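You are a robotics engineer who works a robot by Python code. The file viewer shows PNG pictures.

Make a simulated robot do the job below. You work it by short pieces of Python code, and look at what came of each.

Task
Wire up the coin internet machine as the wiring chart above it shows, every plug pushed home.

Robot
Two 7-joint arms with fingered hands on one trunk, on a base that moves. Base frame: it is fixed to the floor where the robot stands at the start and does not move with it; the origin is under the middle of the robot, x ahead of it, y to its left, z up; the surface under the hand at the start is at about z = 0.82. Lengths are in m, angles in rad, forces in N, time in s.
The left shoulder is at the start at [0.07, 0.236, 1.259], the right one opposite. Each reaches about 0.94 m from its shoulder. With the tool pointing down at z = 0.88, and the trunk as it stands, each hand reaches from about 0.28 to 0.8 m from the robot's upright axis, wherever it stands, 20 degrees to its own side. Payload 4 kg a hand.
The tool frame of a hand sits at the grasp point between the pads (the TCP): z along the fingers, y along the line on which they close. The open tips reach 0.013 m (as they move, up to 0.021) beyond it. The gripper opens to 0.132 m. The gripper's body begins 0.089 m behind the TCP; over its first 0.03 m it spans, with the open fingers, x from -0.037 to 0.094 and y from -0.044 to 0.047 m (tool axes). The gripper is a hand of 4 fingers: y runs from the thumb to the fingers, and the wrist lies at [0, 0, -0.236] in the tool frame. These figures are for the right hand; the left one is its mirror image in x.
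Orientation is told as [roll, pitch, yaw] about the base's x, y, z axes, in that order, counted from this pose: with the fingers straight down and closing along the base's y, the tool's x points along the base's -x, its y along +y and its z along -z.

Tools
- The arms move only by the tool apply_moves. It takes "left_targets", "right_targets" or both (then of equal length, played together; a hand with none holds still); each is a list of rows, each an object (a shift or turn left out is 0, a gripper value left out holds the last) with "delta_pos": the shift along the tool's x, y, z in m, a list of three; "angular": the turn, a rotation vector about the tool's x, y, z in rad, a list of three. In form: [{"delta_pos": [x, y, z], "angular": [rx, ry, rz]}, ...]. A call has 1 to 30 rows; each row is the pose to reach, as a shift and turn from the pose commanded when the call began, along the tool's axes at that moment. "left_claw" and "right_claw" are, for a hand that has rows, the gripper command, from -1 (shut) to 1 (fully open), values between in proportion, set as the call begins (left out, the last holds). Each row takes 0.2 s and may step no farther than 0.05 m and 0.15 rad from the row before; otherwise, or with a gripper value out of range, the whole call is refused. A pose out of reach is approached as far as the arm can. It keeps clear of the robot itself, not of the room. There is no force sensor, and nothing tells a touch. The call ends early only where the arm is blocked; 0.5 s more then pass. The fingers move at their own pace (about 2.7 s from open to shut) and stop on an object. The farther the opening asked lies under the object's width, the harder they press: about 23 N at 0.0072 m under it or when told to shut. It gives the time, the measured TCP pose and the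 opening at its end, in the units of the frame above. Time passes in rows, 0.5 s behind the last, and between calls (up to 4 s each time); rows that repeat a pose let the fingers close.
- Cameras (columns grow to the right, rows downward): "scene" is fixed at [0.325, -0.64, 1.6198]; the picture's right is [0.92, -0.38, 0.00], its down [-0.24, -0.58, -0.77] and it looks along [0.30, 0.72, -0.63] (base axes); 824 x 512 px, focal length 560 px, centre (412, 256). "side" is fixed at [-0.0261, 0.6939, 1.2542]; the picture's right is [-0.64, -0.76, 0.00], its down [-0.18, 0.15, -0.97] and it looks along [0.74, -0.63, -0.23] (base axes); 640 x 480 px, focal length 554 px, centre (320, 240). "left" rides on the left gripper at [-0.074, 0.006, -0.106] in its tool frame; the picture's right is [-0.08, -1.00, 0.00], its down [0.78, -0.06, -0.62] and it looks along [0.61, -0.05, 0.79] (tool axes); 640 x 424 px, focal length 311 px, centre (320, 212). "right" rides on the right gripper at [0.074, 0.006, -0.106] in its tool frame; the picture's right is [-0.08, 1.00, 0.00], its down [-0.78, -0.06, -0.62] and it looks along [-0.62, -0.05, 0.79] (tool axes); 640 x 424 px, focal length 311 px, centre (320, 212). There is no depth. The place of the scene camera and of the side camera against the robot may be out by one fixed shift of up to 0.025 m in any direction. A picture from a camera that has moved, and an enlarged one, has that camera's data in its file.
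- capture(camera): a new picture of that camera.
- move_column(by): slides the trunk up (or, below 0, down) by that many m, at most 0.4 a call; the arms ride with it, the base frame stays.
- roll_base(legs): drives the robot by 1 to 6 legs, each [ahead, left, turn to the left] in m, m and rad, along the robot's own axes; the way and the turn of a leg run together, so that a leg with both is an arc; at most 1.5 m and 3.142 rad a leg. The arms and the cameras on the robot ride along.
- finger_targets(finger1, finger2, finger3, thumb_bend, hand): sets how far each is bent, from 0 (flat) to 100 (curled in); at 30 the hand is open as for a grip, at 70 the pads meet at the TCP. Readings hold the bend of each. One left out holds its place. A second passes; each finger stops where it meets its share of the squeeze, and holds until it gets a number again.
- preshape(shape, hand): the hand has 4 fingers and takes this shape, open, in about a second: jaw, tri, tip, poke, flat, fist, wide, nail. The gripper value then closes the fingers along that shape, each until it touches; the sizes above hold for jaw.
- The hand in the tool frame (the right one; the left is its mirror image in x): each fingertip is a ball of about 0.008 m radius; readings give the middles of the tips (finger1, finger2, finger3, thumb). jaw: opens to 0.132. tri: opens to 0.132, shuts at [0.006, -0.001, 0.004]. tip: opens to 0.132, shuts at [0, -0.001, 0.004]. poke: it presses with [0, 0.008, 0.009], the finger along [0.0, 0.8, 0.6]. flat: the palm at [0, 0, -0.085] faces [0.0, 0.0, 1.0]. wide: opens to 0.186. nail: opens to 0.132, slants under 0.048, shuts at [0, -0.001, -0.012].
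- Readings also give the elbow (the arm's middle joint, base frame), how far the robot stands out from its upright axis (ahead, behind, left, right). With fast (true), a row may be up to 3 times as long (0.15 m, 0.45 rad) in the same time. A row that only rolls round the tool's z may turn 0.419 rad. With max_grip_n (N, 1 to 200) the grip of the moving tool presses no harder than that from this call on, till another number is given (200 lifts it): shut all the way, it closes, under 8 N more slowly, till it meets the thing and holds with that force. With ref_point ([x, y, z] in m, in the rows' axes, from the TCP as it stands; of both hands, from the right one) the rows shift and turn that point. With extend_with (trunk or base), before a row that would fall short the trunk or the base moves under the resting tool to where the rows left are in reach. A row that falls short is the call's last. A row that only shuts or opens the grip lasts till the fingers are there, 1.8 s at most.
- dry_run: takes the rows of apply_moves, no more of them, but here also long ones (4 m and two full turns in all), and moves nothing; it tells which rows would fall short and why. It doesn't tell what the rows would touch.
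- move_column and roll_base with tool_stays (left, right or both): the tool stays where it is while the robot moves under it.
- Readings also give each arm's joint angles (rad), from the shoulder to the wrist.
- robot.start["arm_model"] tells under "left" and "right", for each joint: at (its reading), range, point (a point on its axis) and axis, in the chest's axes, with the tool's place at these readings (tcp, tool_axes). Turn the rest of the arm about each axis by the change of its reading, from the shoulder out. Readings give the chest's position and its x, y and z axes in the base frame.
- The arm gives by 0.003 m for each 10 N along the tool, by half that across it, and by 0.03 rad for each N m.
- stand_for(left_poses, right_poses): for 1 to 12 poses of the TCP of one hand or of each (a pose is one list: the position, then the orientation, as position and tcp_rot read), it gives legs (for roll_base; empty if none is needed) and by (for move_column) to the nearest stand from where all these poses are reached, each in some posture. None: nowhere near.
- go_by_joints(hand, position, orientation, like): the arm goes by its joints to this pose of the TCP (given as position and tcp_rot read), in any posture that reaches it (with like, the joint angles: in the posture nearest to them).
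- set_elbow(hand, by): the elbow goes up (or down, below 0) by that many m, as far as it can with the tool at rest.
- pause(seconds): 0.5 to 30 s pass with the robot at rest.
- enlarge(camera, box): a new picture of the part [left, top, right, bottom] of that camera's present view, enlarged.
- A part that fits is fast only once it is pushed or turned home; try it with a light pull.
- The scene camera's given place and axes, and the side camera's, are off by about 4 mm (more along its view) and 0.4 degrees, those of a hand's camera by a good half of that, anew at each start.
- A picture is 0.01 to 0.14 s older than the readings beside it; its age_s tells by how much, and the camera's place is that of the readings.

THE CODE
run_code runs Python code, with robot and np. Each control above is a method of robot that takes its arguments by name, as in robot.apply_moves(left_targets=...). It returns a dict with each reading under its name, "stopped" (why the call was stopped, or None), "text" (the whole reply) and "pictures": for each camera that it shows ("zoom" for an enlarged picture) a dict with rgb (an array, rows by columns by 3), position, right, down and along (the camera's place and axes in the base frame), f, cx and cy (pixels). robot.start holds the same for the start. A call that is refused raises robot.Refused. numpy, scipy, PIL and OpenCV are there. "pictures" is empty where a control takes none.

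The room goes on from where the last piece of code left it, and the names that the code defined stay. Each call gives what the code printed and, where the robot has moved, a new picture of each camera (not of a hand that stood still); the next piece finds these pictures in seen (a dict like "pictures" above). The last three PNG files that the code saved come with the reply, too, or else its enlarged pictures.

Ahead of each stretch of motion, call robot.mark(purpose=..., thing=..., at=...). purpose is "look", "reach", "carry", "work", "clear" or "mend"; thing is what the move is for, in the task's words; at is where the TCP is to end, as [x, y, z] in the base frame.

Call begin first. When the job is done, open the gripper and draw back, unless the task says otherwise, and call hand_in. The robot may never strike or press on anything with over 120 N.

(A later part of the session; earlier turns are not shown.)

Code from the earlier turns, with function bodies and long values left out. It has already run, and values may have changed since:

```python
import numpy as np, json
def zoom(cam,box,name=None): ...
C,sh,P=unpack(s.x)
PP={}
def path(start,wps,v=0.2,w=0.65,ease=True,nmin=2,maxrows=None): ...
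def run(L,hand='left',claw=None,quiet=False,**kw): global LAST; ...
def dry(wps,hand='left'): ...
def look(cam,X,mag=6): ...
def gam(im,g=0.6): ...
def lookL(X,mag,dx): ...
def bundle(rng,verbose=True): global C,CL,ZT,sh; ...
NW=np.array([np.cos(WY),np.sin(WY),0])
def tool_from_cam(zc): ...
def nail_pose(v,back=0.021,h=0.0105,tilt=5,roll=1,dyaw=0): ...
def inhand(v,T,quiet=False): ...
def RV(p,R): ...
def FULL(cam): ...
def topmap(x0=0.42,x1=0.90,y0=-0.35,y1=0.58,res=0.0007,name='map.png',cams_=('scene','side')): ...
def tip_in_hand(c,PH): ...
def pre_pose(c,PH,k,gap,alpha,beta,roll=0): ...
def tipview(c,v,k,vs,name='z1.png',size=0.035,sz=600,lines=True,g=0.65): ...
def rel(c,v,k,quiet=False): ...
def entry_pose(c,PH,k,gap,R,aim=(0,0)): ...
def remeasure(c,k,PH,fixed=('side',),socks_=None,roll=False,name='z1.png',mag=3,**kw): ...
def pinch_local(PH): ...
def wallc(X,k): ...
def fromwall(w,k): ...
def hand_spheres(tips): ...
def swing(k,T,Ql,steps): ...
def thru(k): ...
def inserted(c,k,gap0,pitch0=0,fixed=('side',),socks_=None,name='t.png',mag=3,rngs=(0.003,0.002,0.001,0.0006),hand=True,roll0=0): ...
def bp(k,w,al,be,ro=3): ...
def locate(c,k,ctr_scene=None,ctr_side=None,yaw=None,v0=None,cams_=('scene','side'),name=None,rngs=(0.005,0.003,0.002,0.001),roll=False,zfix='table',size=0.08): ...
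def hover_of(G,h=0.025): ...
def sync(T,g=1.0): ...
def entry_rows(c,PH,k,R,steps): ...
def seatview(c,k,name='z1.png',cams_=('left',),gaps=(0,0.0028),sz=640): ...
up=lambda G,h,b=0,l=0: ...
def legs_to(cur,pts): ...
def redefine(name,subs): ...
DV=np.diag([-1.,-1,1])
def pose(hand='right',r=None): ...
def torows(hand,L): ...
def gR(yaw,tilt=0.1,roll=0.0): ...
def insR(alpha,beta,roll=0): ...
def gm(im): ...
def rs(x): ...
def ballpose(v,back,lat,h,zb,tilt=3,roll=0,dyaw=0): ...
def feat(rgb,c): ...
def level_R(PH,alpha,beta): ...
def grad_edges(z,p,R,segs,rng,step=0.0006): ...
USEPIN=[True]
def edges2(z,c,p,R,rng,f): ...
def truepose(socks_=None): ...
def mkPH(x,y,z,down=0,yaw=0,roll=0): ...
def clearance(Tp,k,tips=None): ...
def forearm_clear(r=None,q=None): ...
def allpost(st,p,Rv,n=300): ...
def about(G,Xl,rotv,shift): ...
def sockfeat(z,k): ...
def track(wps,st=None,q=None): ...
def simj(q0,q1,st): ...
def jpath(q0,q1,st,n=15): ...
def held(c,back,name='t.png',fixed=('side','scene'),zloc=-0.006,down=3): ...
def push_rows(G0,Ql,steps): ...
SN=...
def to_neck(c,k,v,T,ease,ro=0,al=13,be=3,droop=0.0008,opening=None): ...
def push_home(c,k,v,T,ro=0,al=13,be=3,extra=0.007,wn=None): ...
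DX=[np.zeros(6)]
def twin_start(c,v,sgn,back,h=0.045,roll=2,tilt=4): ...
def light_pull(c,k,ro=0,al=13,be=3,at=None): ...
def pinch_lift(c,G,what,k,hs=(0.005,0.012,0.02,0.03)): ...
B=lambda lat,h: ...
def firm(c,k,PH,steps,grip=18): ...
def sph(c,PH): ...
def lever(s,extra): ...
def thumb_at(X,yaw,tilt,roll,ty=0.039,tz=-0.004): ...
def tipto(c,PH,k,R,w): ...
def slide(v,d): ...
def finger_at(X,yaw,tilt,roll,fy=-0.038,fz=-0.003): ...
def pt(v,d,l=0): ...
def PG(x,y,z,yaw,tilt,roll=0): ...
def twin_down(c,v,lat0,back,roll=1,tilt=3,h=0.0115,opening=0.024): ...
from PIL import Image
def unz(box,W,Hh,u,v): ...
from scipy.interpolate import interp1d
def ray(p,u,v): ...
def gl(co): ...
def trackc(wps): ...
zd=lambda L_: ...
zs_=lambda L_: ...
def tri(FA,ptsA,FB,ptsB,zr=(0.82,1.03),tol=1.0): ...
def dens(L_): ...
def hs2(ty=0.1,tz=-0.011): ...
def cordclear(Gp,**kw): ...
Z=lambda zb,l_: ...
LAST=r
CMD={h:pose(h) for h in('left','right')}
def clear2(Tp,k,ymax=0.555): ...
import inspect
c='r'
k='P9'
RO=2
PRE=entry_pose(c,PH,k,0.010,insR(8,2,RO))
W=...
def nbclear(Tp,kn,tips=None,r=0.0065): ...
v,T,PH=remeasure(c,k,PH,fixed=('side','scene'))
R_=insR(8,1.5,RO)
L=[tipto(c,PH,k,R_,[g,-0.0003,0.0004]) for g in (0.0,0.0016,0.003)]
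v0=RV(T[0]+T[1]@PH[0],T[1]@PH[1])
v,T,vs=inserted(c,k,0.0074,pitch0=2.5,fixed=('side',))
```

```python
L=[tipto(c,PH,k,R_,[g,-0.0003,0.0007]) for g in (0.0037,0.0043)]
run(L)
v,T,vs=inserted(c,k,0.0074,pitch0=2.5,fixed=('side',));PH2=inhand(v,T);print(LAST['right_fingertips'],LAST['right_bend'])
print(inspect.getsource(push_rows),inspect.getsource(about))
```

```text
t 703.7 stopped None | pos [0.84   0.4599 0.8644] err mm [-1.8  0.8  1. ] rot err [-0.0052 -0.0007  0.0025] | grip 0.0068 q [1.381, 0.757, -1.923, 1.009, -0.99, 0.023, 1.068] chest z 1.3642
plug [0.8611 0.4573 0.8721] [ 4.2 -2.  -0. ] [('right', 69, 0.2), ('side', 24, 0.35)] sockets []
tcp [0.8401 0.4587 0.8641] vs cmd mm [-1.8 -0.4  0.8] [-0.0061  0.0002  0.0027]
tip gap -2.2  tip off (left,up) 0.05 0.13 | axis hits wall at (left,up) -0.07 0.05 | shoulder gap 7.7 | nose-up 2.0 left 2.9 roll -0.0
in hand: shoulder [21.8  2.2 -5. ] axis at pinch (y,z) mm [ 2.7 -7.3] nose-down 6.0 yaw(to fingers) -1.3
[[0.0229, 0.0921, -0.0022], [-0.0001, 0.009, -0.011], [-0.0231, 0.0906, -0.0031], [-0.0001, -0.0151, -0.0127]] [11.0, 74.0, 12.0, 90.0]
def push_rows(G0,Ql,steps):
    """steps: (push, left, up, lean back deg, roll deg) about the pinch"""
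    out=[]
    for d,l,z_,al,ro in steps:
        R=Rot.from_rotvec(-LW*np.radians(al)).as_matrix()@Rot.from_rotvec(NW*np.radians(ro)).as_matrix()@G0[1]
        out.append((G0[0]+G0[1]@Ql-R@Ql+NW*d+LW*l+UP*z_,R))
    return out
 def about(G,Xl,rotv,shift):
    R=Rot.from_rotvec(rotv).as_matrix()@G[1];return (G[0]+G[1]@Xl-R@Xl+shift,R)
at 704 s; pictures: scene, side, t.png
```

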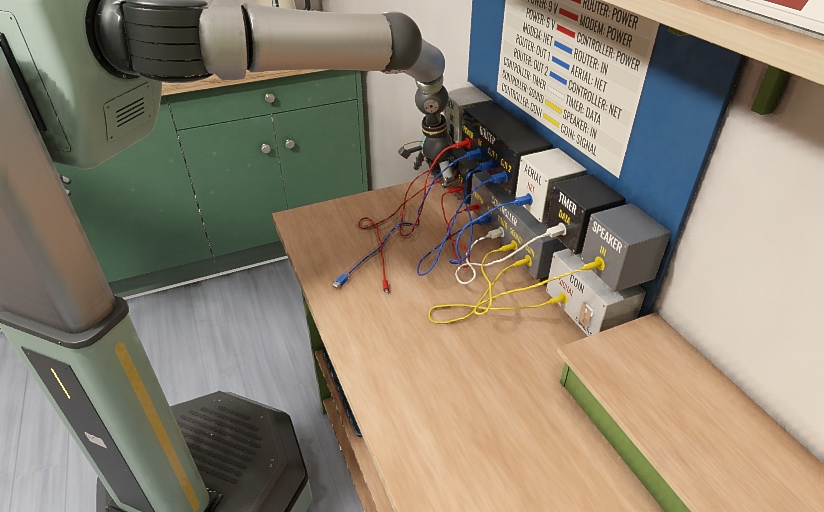

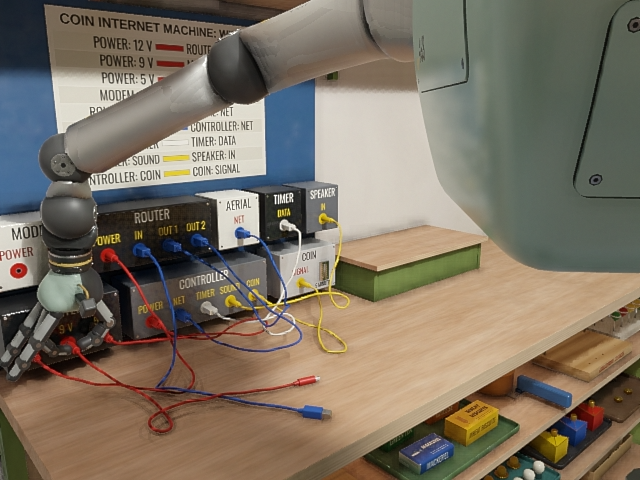

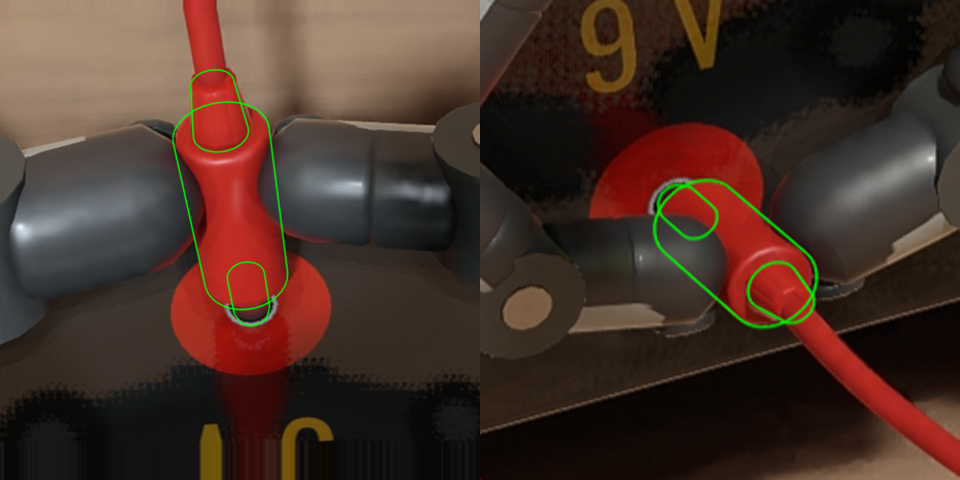

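```python
PH=PH2
firm(c,k,PH,[(0,0.0002,-0.0002,0,0,0),(0,0.0004,-0.0004,0.5,0,0.5),(0.002,0.0006,-0.0005,1.5,0,1.2),(0.0038,0.0007,-0.0005,2.5,0,2),(0.0054,0.0007,-0.0005,3.2,0,2.6),(0.0066,0.0007,-0.0005,3.5,0,3)],grip=18)
v,T,vs=inserted(c,k,0.005,pitch0=2,fixed=('side',));PH2=inhand(v,T);print(LAST['right_fingertips'],LAST['right_bend'])
```

```text
clear [-1.2, -0.3, -1.1, -1.5, -2.1, -2.7]
t 705.0 stopped None | pos [0.843  0.4603 0.8615] err mm [-5.7  0.3 -1.4] rot err [-0.0036  0.0073 -0.0039] | grip 0.0041 q [1.379, 0.782, -1.932, 1.065, -0.944, -0.04, 1.047] chest z 1.364
plug [0.8632 0.4579 0.8715] [ 2.4 -6.7 -0. ] [('right', 58, 0.24), ('side', 26, 0.2)] sockets []
tcp [0.8433 0.4596 0.8621] vs cmd mm [-5.3 -0.4 -0.8] [-0.0037  0.0069 -0.004 ]
tip gap -4.4  tip off (left,up) 0.27 0.42 | axis hits wall at (left,up) 0.18 -0.09 | shoulder gap 5.6 | nose-up 6.7 left 1.1 roll -0.0
in hand: shoulder [21.1  3.4 -5.6] axis at pinch (y,z) mm [ 2.2 -7.2] nose-down 4.3 yaw(to fingers) 3.1
[[0.0228, 0.082, 0.003], [0.0, 0.0083, -0.0113], [-0.0233, 0.0803, 0.0027], [0.0005, -0.0145, -0.0136]] [22.0, 75.0, 24.0, 90.0]
at 705 s; pictures: scene, right, side, t.png
```

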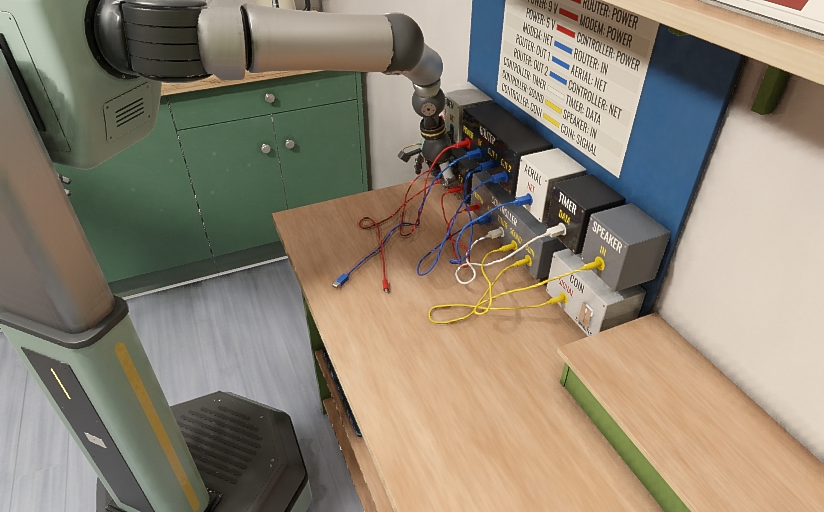

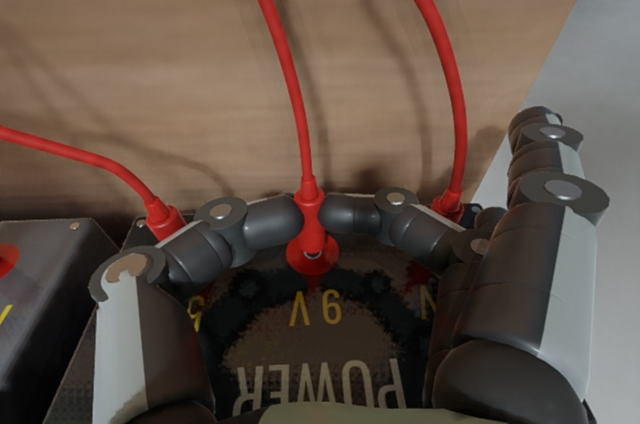

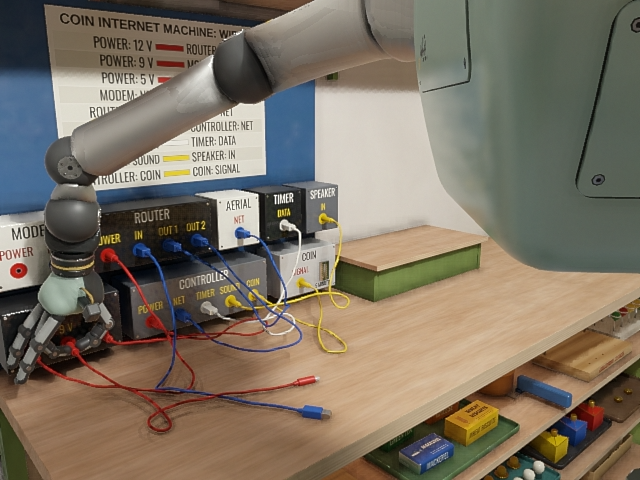

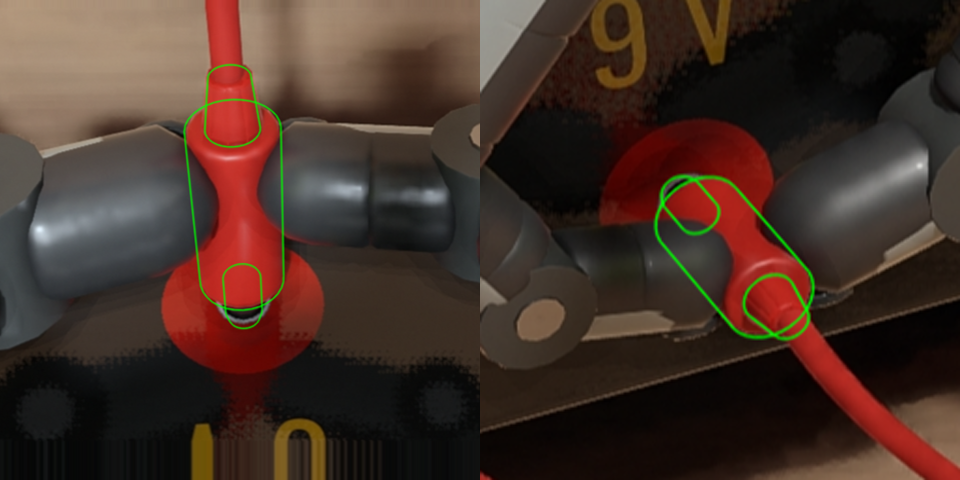

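```python
PH=PH2
firm(c,k,PH,[(0.001,0.0002,0.0008,0.5,0,0.5),(0.002,0.0003,0.0015,1,0,1),(0.003,0.0003,0.002,1.5,0,1.5)],grip=20)
v,T,vs=inserted(c,k,0.004,pitch0=4,fixed=('side',));PH2=inhand(v,T);print(LAST['right_fingertips'],LAST['right_bend'],clearance(T,k))
```

```text
clear [-5.1, -5.3, -5.6]
t 706.0 stopped None | pos [0.8454 0.4614 0.8634] err mm [-6.4  1.  -1.6] rot err [-0.0115  0.0063 -0.0003] | grip 0.0036 q [1.386, 0.789, -1.939, 1.089, -0.932, -0.07, 1.03] chest z 1.3639
plug [0.8652 0.4577 0.8721] [ 3.2 -5.8 -0. ] [('right', 51, 0.22), ('side', 23, 0.18)] sockets []
tcp [0.8456 0.4591 0.8631] vs cmd mm [-6.2 -1.3 -1.8] [-0.0125  0.0066 -0.0003]
tip gap -6.4  tip off (left,up) 0.12 0.83 | axis hits wall at (left,up) -0.08 0.18 | shoulder gap 3.6 | nose-up 5.8 left 1.9 roll -0.0
in hand: shoulder [20.8  3.8 -4.6] axis at pinch (y,z) mm [ 2.3 -7.1] nose-down 6.6 yaw(to fingers) 4.2
[[0.0231, 0.0769, 0.0029], [0.0, 0.0083, -0.0113], [-0.0231, 0.0781, 0.0025], [0.0005, -0.0145, -0.0136]] [27.0, 75.0, 26.0, 90.0] (0.0006, 4)
at 706 s; pictures: scene, side, t.png
```

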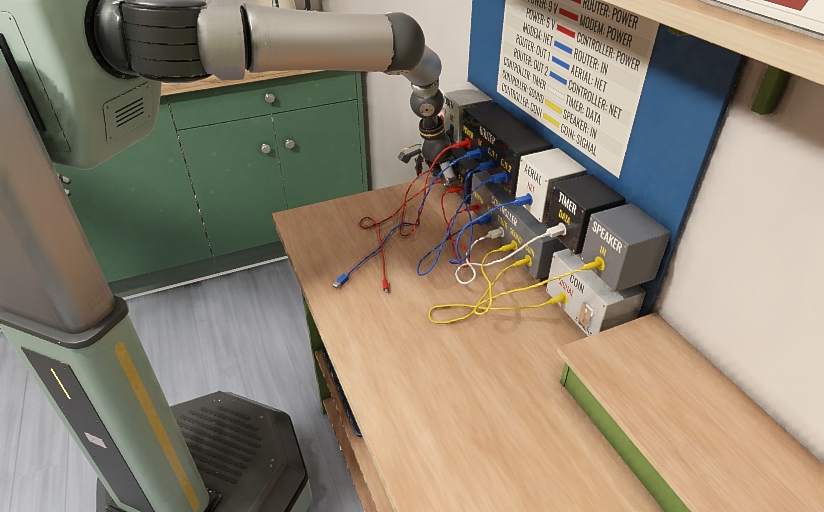

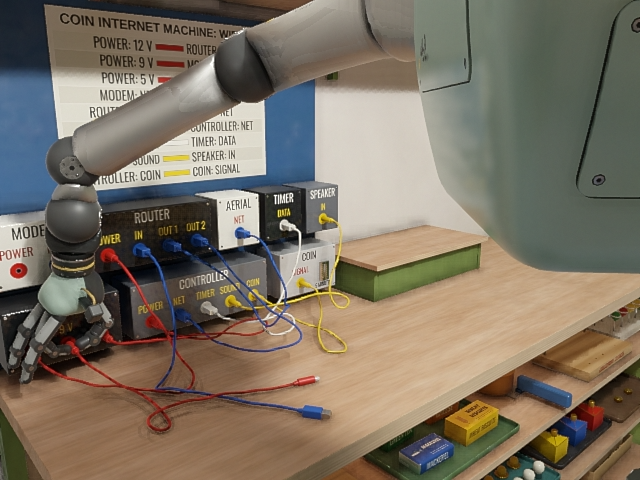

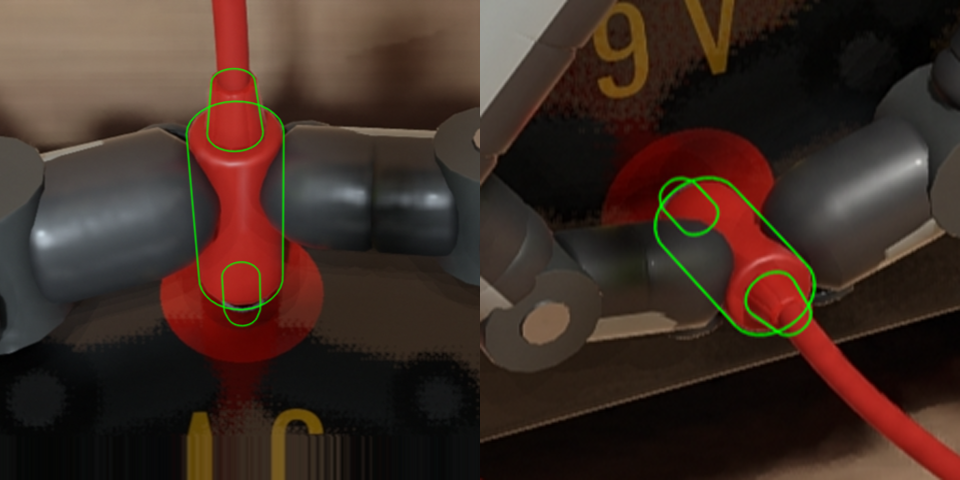

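```python
v,T=to_neck(c,k,v,T,0.004,ro=RO,al=13,opening=0.0205)
```

```text
t 709.4 stopped None | pos [0.8315 0.4603 0.8559] err mm [-1.1  2.3 -0.5] rot err [-0.0038  0.0015  0.0004] | grip 0.0212 q [1.365, 0.813, -1.916, 1.161, -0.932, -0.129, 1.114] chest z 1.3633
plug [0.8659 0.4579 0.8724] [ 1.5 -4.4  0. ] [('right', 60, 0.09), ('side', 26, 0.23), ('scene', 7, 0.36)] sockets ['P12', 'P9']
tcp [0.8319 0.4587 0.8564] vs cmd mm [-0.7  0.7 -0. ] [-0.0037  0.0019  0.0005]
tip gap -7.1  tip off (left,up) 0.04 0.88 | axis hits wall at (left,up) 0.02 0.33 | shoulder gap 2.9 | nose-up 4.4 left 0.2 roll 0.0
in hand: shoulder [36.6  2.8 -8.1] axis at pinch (y,z) mm [  1.  -13.5] nose-down 8.4 yaw(to fingers) 2.7
ball line [-39.4  -0.6  -4.5] neck [-37.5  -0.1  -2.6]
at 709 s; pictures: scene, right, side, t.png
```

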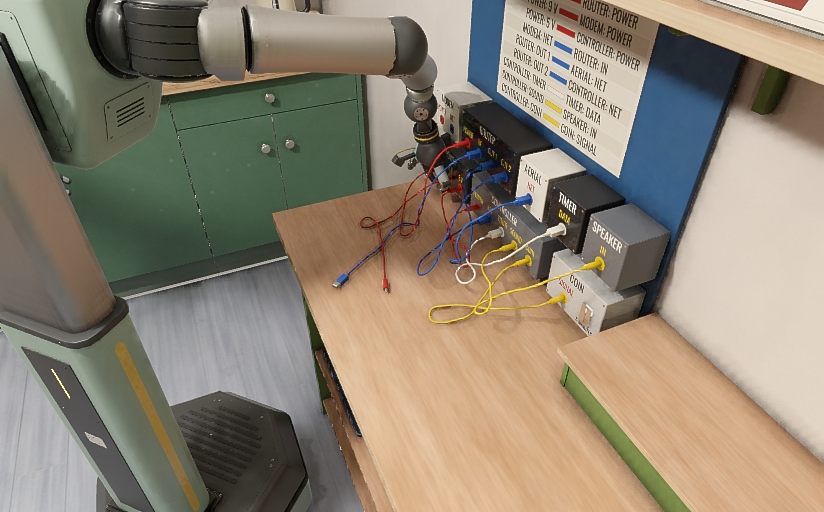

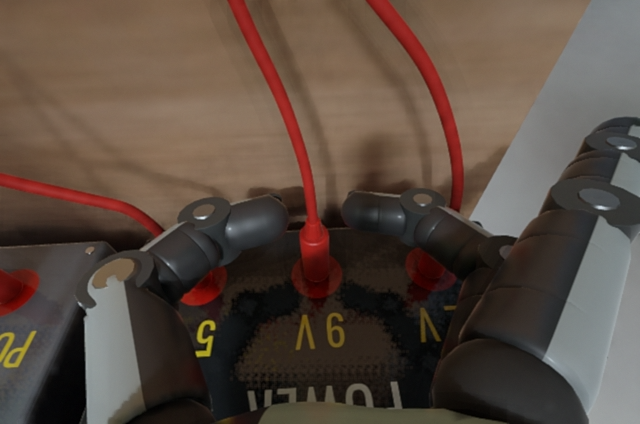

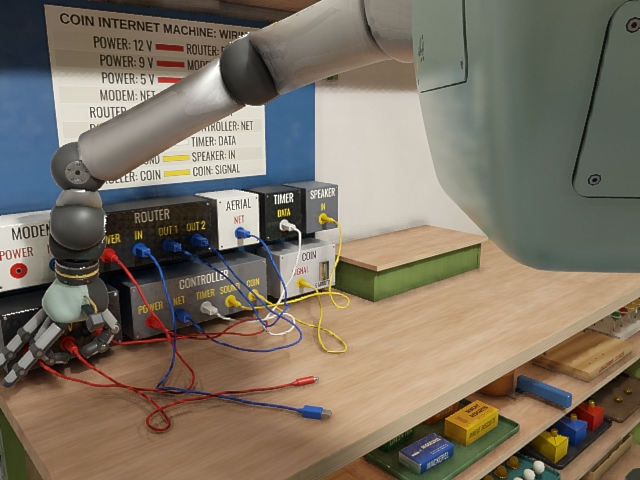

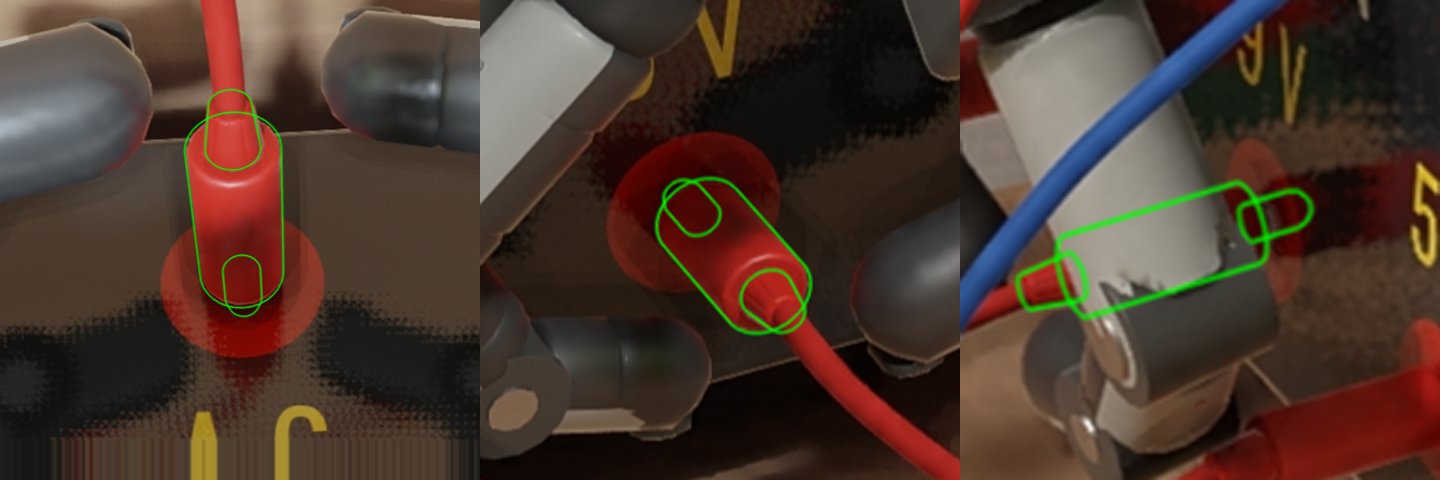

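```python
T=push_home(c,k,v,T,ro=RO,al=13,extra=0.0076)
```

```text
t 711.8 stopped None | pos [0.837  0.4596 0.8598] err mm [-7.2  0.  -0.6] rot err [-0.0061  0.0063  0.004 ] | grip 0.0016 q [1.367, 0.799, -1.915, 1.122, -0.937, -0.106, 1.091] chest z 1.3645
right P9 (array([-0., -0.,  0.]), 50, 0.05)
ball line [-34.2  -0.   -1.6] [[0.0228, 0.0826, 0.0015], [0.0003, 0.0062, -0.0117], [-0.0229, 0.0848, 0.0009], [0.0006, -0.0109, -0.0144]]
at 712 s; pictures: scene, right, side, a.png
```

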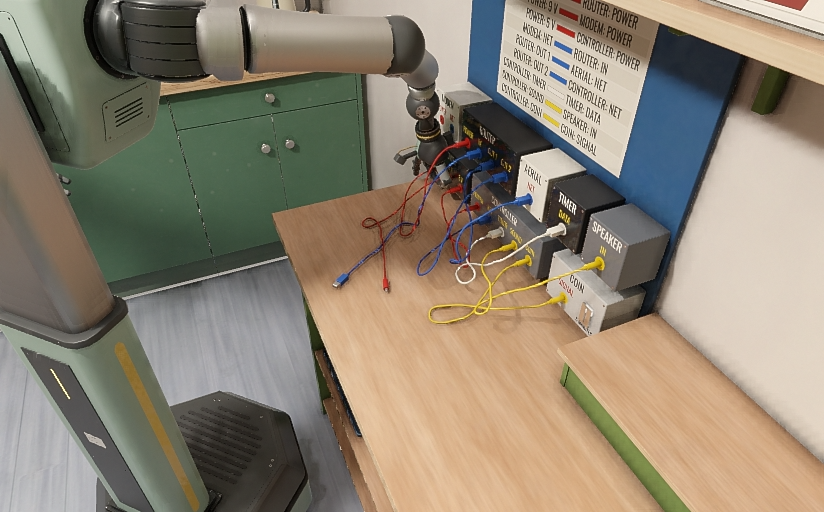

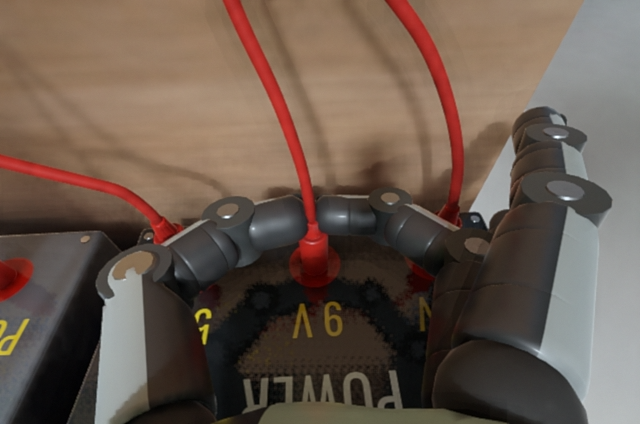

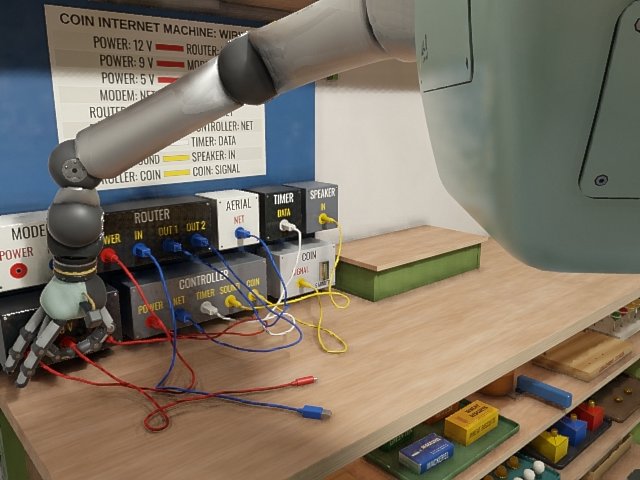

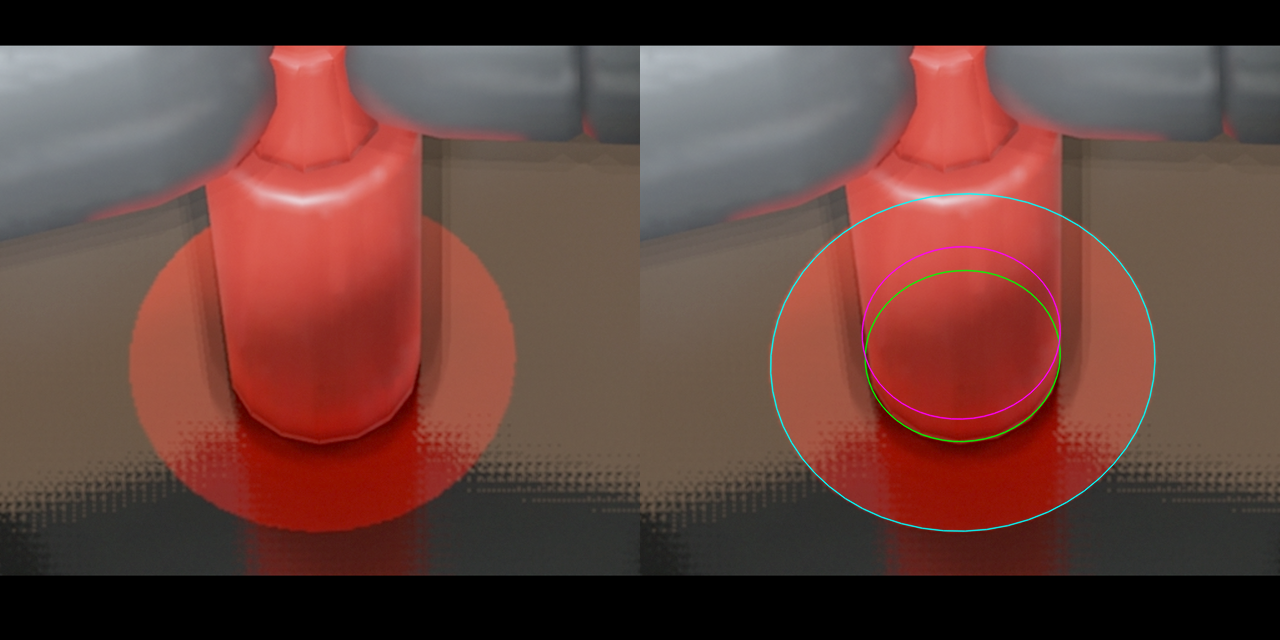

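```python
G0=light_pull(c,k,ro=RO,al=13,be=3)
seatview(c,k,'a.png',cams_=('right','side'),sz=480)
USEPIN[0]=True
a=locate('r','R2b',ctr_side=(306,381),yaw=-105)
b1=locate('b','B1b',v0=PP['B1b'],roll=True)
Image.fromarray(np.vstack([a,b1])).save('b.png')
z=zoom('scene',[310,130,530,310]);z2=zoom('side',[0,230,360,450])
im=np.zeros((512,824+640,3),np.uint8);im[:,:824]=gam(z['rgb'],0.8);im[:480,824:]=gam(z2['rgb'],0.8);Image.fromarray(im).save('c.png')
```

```text
right P9 (array([-0.,  0.,  0.]), 48, 0.06)
side P9 (array([0. , 0.1, 0.2]), 33, 0.1)
R2b [0.5878 0.1721 0.8256] [-106.2   -0.3   -0. ] [(46, 0.13), (76, 0.07)]
B1b [0.5001 0.2266 0.8263] [216.   -0.1  -2.5] [(51, 0.18), (84, 0.03)]
at 713 s; pictures: scene, side, a.png, b.png, c.png
```

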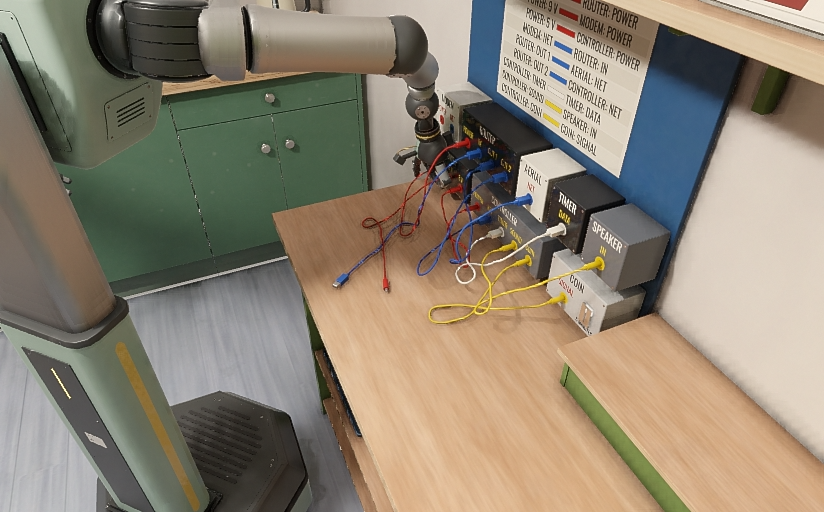

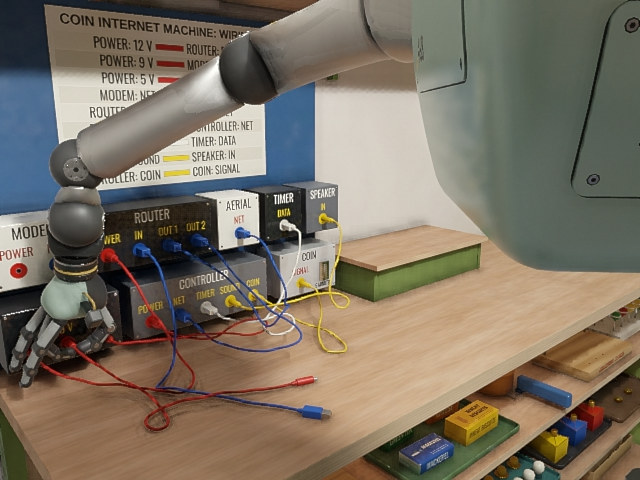

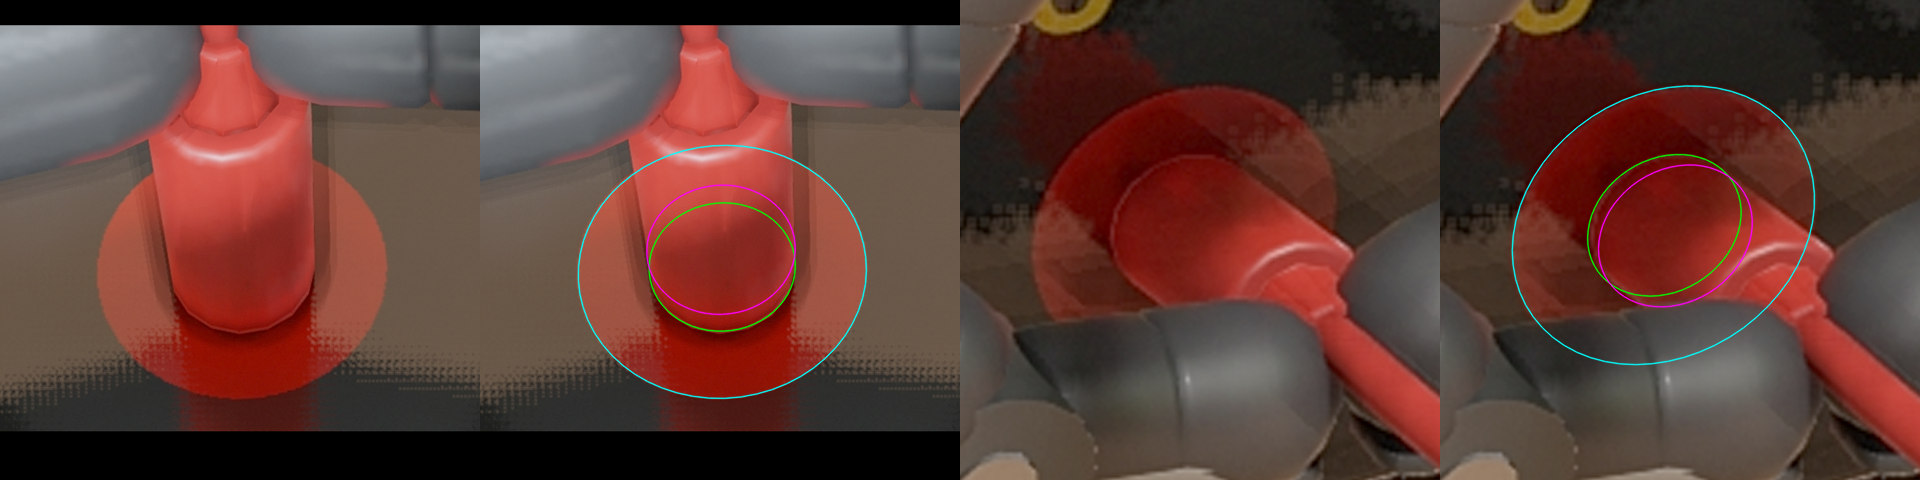

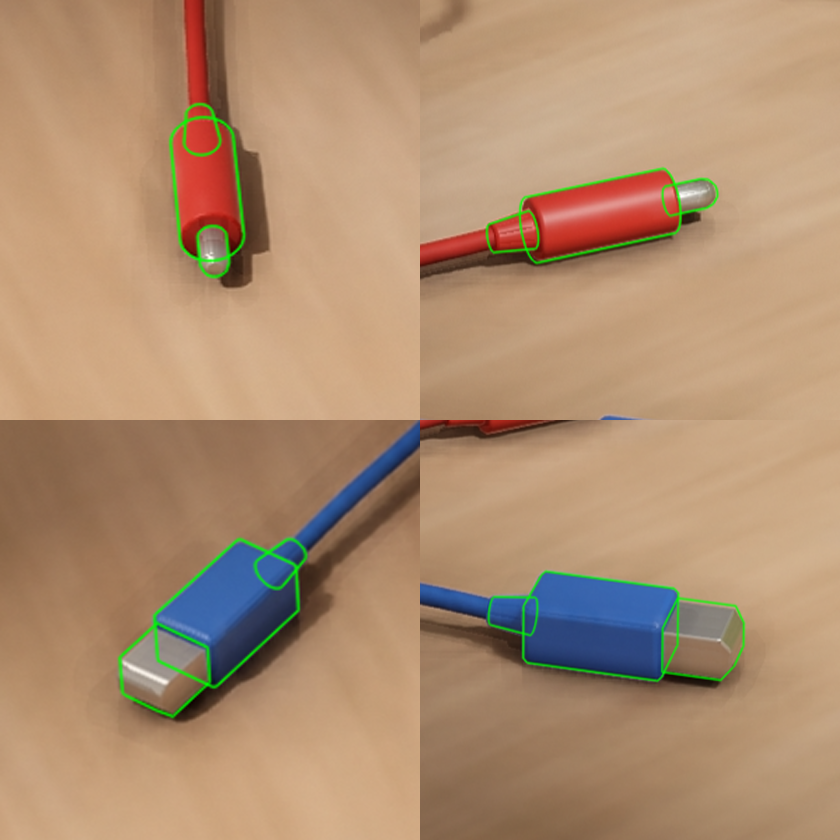

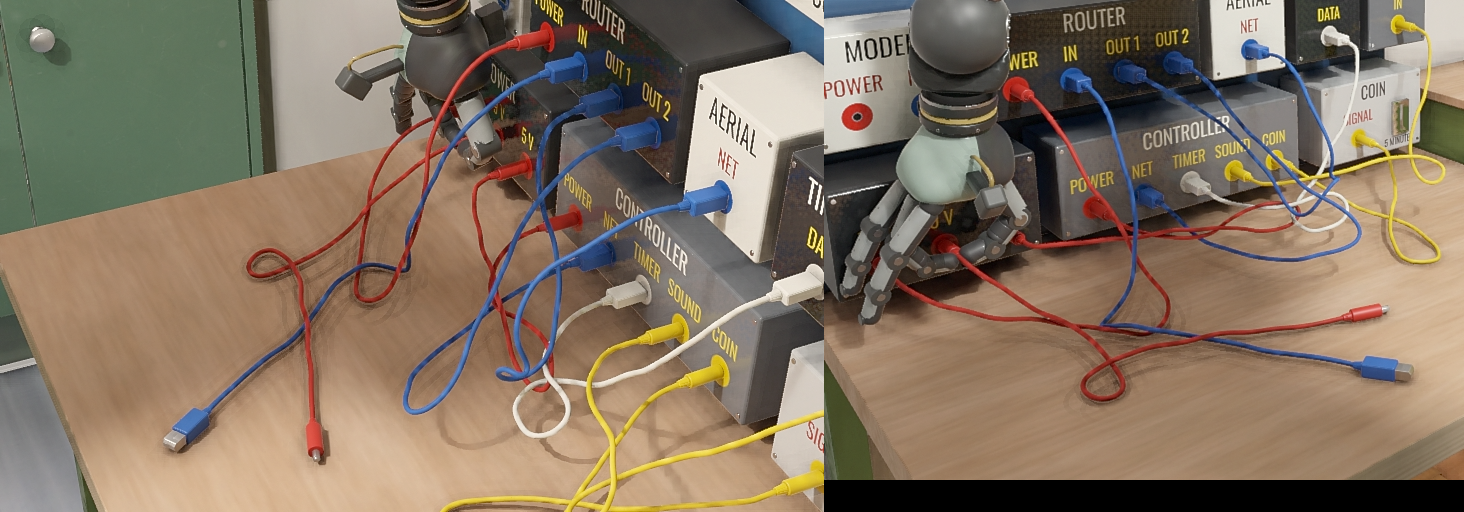

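```python
zs=zoom('scene',[380,150,510,300]);zd=zoom('side',[150,230,330,420])
im=np.zeros((512,824+640,3),np.uint8);im[:,:824]=gam(zs['rgb'],0.8);im[:480,824:]=gam(zd['rgb'],0.8)
v=PP['R2b'].copy();v[4]=0
G=ballpose(v,0.0238,0,0.0088,-0.012,tilt=6,roll=3,dyaw=1.5)
tipsO=np.array([[0.0232, 0.1038, -0.0127], [-0.0005, 0.0217, -0.0114], [-0.023, 0.1026, -0.0121], [0.0002, -0.0205, -0.0131]])
S_=hand_spheres(tipsO@DV);X_=G[0]+S_[:,:3]@G[1].T
print(np.round(np.c_[X_,S_[:,3]],3))
Image.fromarray(im).save('b.png')
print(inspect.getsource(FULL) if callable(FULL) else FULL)
```

```text
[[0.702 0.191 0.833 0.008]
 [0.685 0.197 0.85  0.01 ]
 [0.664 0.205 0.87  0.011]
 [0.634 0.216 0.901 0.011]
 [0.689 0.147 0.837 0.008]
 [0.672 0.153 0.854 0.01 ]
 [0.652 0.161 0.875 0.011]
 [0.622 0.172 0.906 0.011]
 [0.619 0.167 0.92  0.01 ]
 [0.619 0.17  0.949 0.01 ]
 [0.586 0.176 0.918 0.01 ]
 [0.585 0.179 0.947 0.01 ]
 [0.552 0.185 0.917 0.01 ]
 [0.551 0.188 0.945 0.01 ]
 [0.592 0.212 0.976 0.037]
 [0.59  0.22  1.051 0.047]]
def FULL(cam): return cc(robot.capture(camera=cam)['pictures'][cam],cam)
at 713 s; pictures: b.png
```

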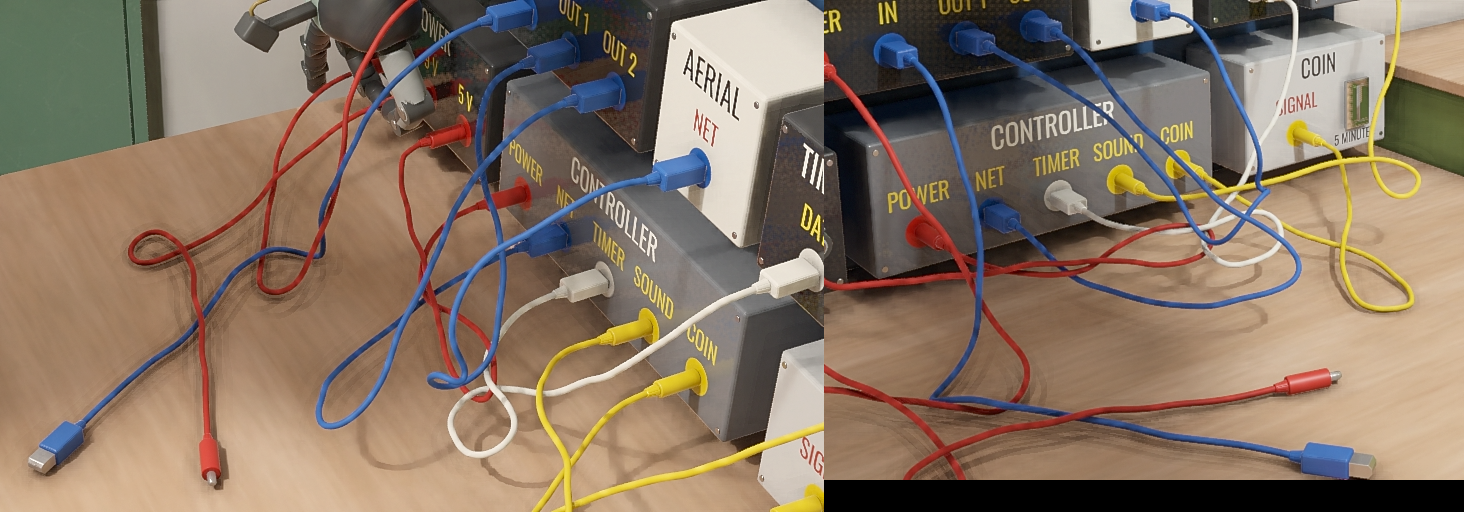

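```python
A=[(560,100),(500,140),(462,200),(432,260),(410,310),(388,360),(368,400),(345,422),(325,427),(318,410),(325,380),(355,352),(400,322),(450,283),(500,250)]
B=[(1060,35),(1090,62),(1130,110),(1170,160),(1210,195),(1250,220),(1285,245),(1299,265),(1292,283),(1260,295),(1220,303),(1170,304),(1120,294),(1075,275),(1040,245),(1020,228)]
B=[(x-824,y) for x,y in B]
fs=FULL('scene');fd=FULL('side')
tri(fs,[unz([380,150,510,300],824,512,*a_) for a_ in A],fd,[unz([150,230,330,420],640,480,*b_) for b_ in B],tol=1.5)
print('AER loop')
A2=[(600,192),(540,228),(490,258),(462,290),(455,340),(458,375),(440,388),(430,378),(455,380),(480,365),(498,320),(503,260),(490,200),(480,150),(490,90)]
B2=[(1170,15),(1205,40),(1240,105),(1258,160),(1265,190),(1250,215),(1225,240),(1205,240),(1180,200),(1140,150),(1080,100),(1020,62)]
B2=[(x-824,y) for x,y in B2]
tri(fs,[unz([380,150,510,300],824,512,*a_) for a_ in A2],fd,[unz([150,230,330,420],640,480,*b_) for b_ in B2],tol=1.5)
```

```text
[[0.836, 0.216, 1.009]]
[[0.795, 0.213, 0.993]]
[[0.765, 0.201, 0.964]]
[[0.74, 0.189, 0.934], [0.779, 0.264, 0.874]]
[[0.719, 0.173, 0.913], [0.754, 0.244, 0.853]]
[[0.697, 0.154, 0.895], [0.725, 0.214, 0.842]]
[[0.678, 0.14, 0.881], [0.698, 0.184, 0.841]]
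[[0.662, 0.139, 0.87], [0.672, 0.16, 0.85]]
[[0.654, 0.149, 0.861]]
[[0.649, 0.148, 0.876], [0.657, 0.168, 0.858]]
[[0.656, 0.156, 0.891], [0.674, 0.198, 0.854]]
[[0.679, 0.163, 0.9], [0.705, 0.221, 0.85]]
[[0.711, 0.17, 0.909], [0.744, 0.238, 0.851]]
[[0.747, 0.176, 0.923], [0.786, 0.251, 0.861]]
[[0.78, 0.177, 0.938], [0.826, 0.258, 0.873]]
AER loop
[[0.813, 0.124, 1.005], [0.857, 0.193, 0.951]]
[[0.776, 0.125, 0.989], [0.814, 0.189, 0.938]]
[[0.748, 0.131, 0.972], [0.779, 0.186, 0.927]]
[[0.731, 0.131, 0.954], [0.758, 0.181, 0.912]]
[[0.725, 0.124, 0.924], [0.748, 0.168, 0.885]]
[[0.725, 0.118, 0.902], [0.746, 0.157, 0.866]]
[[0.73, 0.149, 0.867]]
[[0.717, 0.137, 0.888], [0.726, 0.156, 0.871]]
[[0.725, 0.12, 0.897], [0.743, 0.155, 0.865]]
[[0.737, 0.113, 0.91], [0.76, 0.155, 0.872]]
[[0.748, 0.116, 0.938], [0.776, 0.164, 0.895]]
[[0.754, 0.127, 0.972], [0.786, 0.183, 0.926]]
[[0.753, 0.144, 1.003], [0.788, 0.209, 0.953]]
[[0.755, 0.165, 1.023], [0.791, 0.231, 0.976]]
[[0.81, 0.258, 0.999]]
at 713 s; pictures: none, as the robot has not moved
```

```python
LOOP=np.array([[0.836,0.216,1.009],[0.795,0.213,0.993],[0.765,0.201,0.964],[0.74,0.189,0.934],[0.719,0.173,0.913],[0.697,0.154,0.895],[0.678,0.14,0.881],[0.662,0.139,0.87],[0.654,0.149,0.861],[0.657,0.168,0.858],[0.674,0.198,0.854],[0.705,0.221,0.85],[0.744,0.238,0.851],[0.786,0.251,0.861]])
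LP=interp1d(np.arange(len(LOOP)),LOOP,axis=0)(np.linspace(0,len(LOOP)-1,200))
def loopclear(Tp,tips=tipsO):
    S_=hand_spheres(tips@DV);X_=Tp[0]+S_[:,:3]@Tp[1].T;out=[]
    for idx in ((0,1,2,3),(4,5,6,7)):
        F_=interp1d(np.arange(4),X_[list(idx)],axis=0)(np.linspace(0,3,30));D=np.linalg.norm(F_[:,None]-LP[None],axis=2)-0.0095-0.002
        i,j=np.unravel_index(D.argmin(),D.shape);out.append((round(D.min()*1e3,1),np.round(LP[j]-F_[i],3).tolist()))
    return out
for dy in (1.5,4,6):
  for back,h in((0.04,0.045),(0.034,0.036),(0.028,0.022),(0.0238,0.0088)):
    print(dy,back,h,loopclear(ballpose(v,back,0,h,-0.012,tilt=6,roll=3,dyaw=dy)))
H=ballpose(v,0.033,0,0.037,-0.012,tilt=6,roll=4,dyaw=4)
W=[up(G0,0.022,0.014),PG(0.76,0.465,0.92,-3,10,4),PG(0.65,0.43,0.955,-30,8,5),PG(0.585,0.33,0.95,-68,6,5),PG(0.585,0.25,0.905,-94,6,5),H]
print(dry(W));print(trackc(W))
print([min(a_[0] for a_ in loopclear(p_)) for p_ in path(CMD['right'],W)])
z=zoom('scene',[350,205,395,245]);Image.fromarray(gam(z['rgb'],0.8)).save('b.png')
```

```text
1.5 0.04 0.045 [(np.float64(10.4), [-0.008, 0.01, -0.018]), (np.float64(7.5), [0.004, -0.016, 0.01])]
1.5 0.034 0.036 [(np.float64(6.1), [-0.009, 0.01, -0.012]), (np.float64(7.9), [0.005, -0.016, 0.009])]
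1.5 0.028 0.022 [(np.float64(-1.3), [-0.005, 0.005, -0.007]), (np.float64(6.4), [-0.013, -0.0, -0.013])]
1.5 0.0238 0.0088 [(np.float64(-8.6), [-0.002, 0.002, -0.001]), (np.float64(-3.6), [-0.005, 0.0, -0.006])]
4 0.04 0.045 [(np.float64(8.8), [-0.006, 0.007, -0.018]), (np.float64(10.2), [0.005, -0.018, 0.012])]
4 0.034 0.036 [(np.float64(3.7), [-0.007, 0.009, -0.01]), (np.float64(10.4), [0.005, -0.018, 0.011])]
4 0.028 0.022 [(np.float64(-3.5), [-0.004, 0.003, -0.006]), (np.float64(7.6), [-0.014, 0.0, -0.013])]
4 0.0238 0.0088 [(np.float64(-10.0), [0.0, -0.0, -0.001]), (np.float64(-2.5), [-0.007, -0.0, -0.006])]
6 0.04 0.045 [(np.float64(7.9), [-0.004, 0.004, -0.018]), (np.float64(12.5), [0.006, -0.02, 0.011])]
6 0.034 0.036 [(np.float64(1.6), [-0.006, 0.007, -0.009]), (np.float64(12.5), [0.005, -0.02, 0.012])]
6 0.028 0.022 [(np.float64(-5.4), [-0.002, 0.004, -0.004]), (np.float64(8.5), [-0.015, -0.0, -0.014])]
6 0.0238 0.0088 [(np.float64(-10.1), [0.001, -0.001, 0.0]), (np.float64(-1.6), [-0.007, -0.0, -0.006])]
right hand would fall short: row 5, 6 (row 5: joint 5, 7 at its end (1 is at the shoulder); short by 0.091 m and 0.471 rad; another posture of the arm reaches the last pose; with extend_with the robot looks for a place from which the rows are in reach)
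right fingertips at the last pose, as now bent (base frame): [[0.679, 0.209, 0.845], [0.603, 0.204, 0.858], [0.669, 0.164, 0.851], [0.586, 0.208, 0.859]]
(array([ 1.14,  1.44, -1.89,  2.05, -1.02, -0.44,  3.  ]), 'margin', np.float64(-1.47), 'shelf', 0.124, 0.191)
[np.float64(242.2), np.float64(252.3), np.float64(269.2), np.float64(270.7), np.float64(268.6), np.float64(265.1), np.float64(259.9), np.float64(252.4), np.float64(242.1), np.float64(220.8), np.float64(197.3), np.float64(169.4), np.float64(138.9), np.float64(108.3), np.float64(78.0), np.float64(51.3), np.float64(25.6), np.float64(11.4), np.float64(5.9)]
at 713 s; pictures: scene, side, b.png
```

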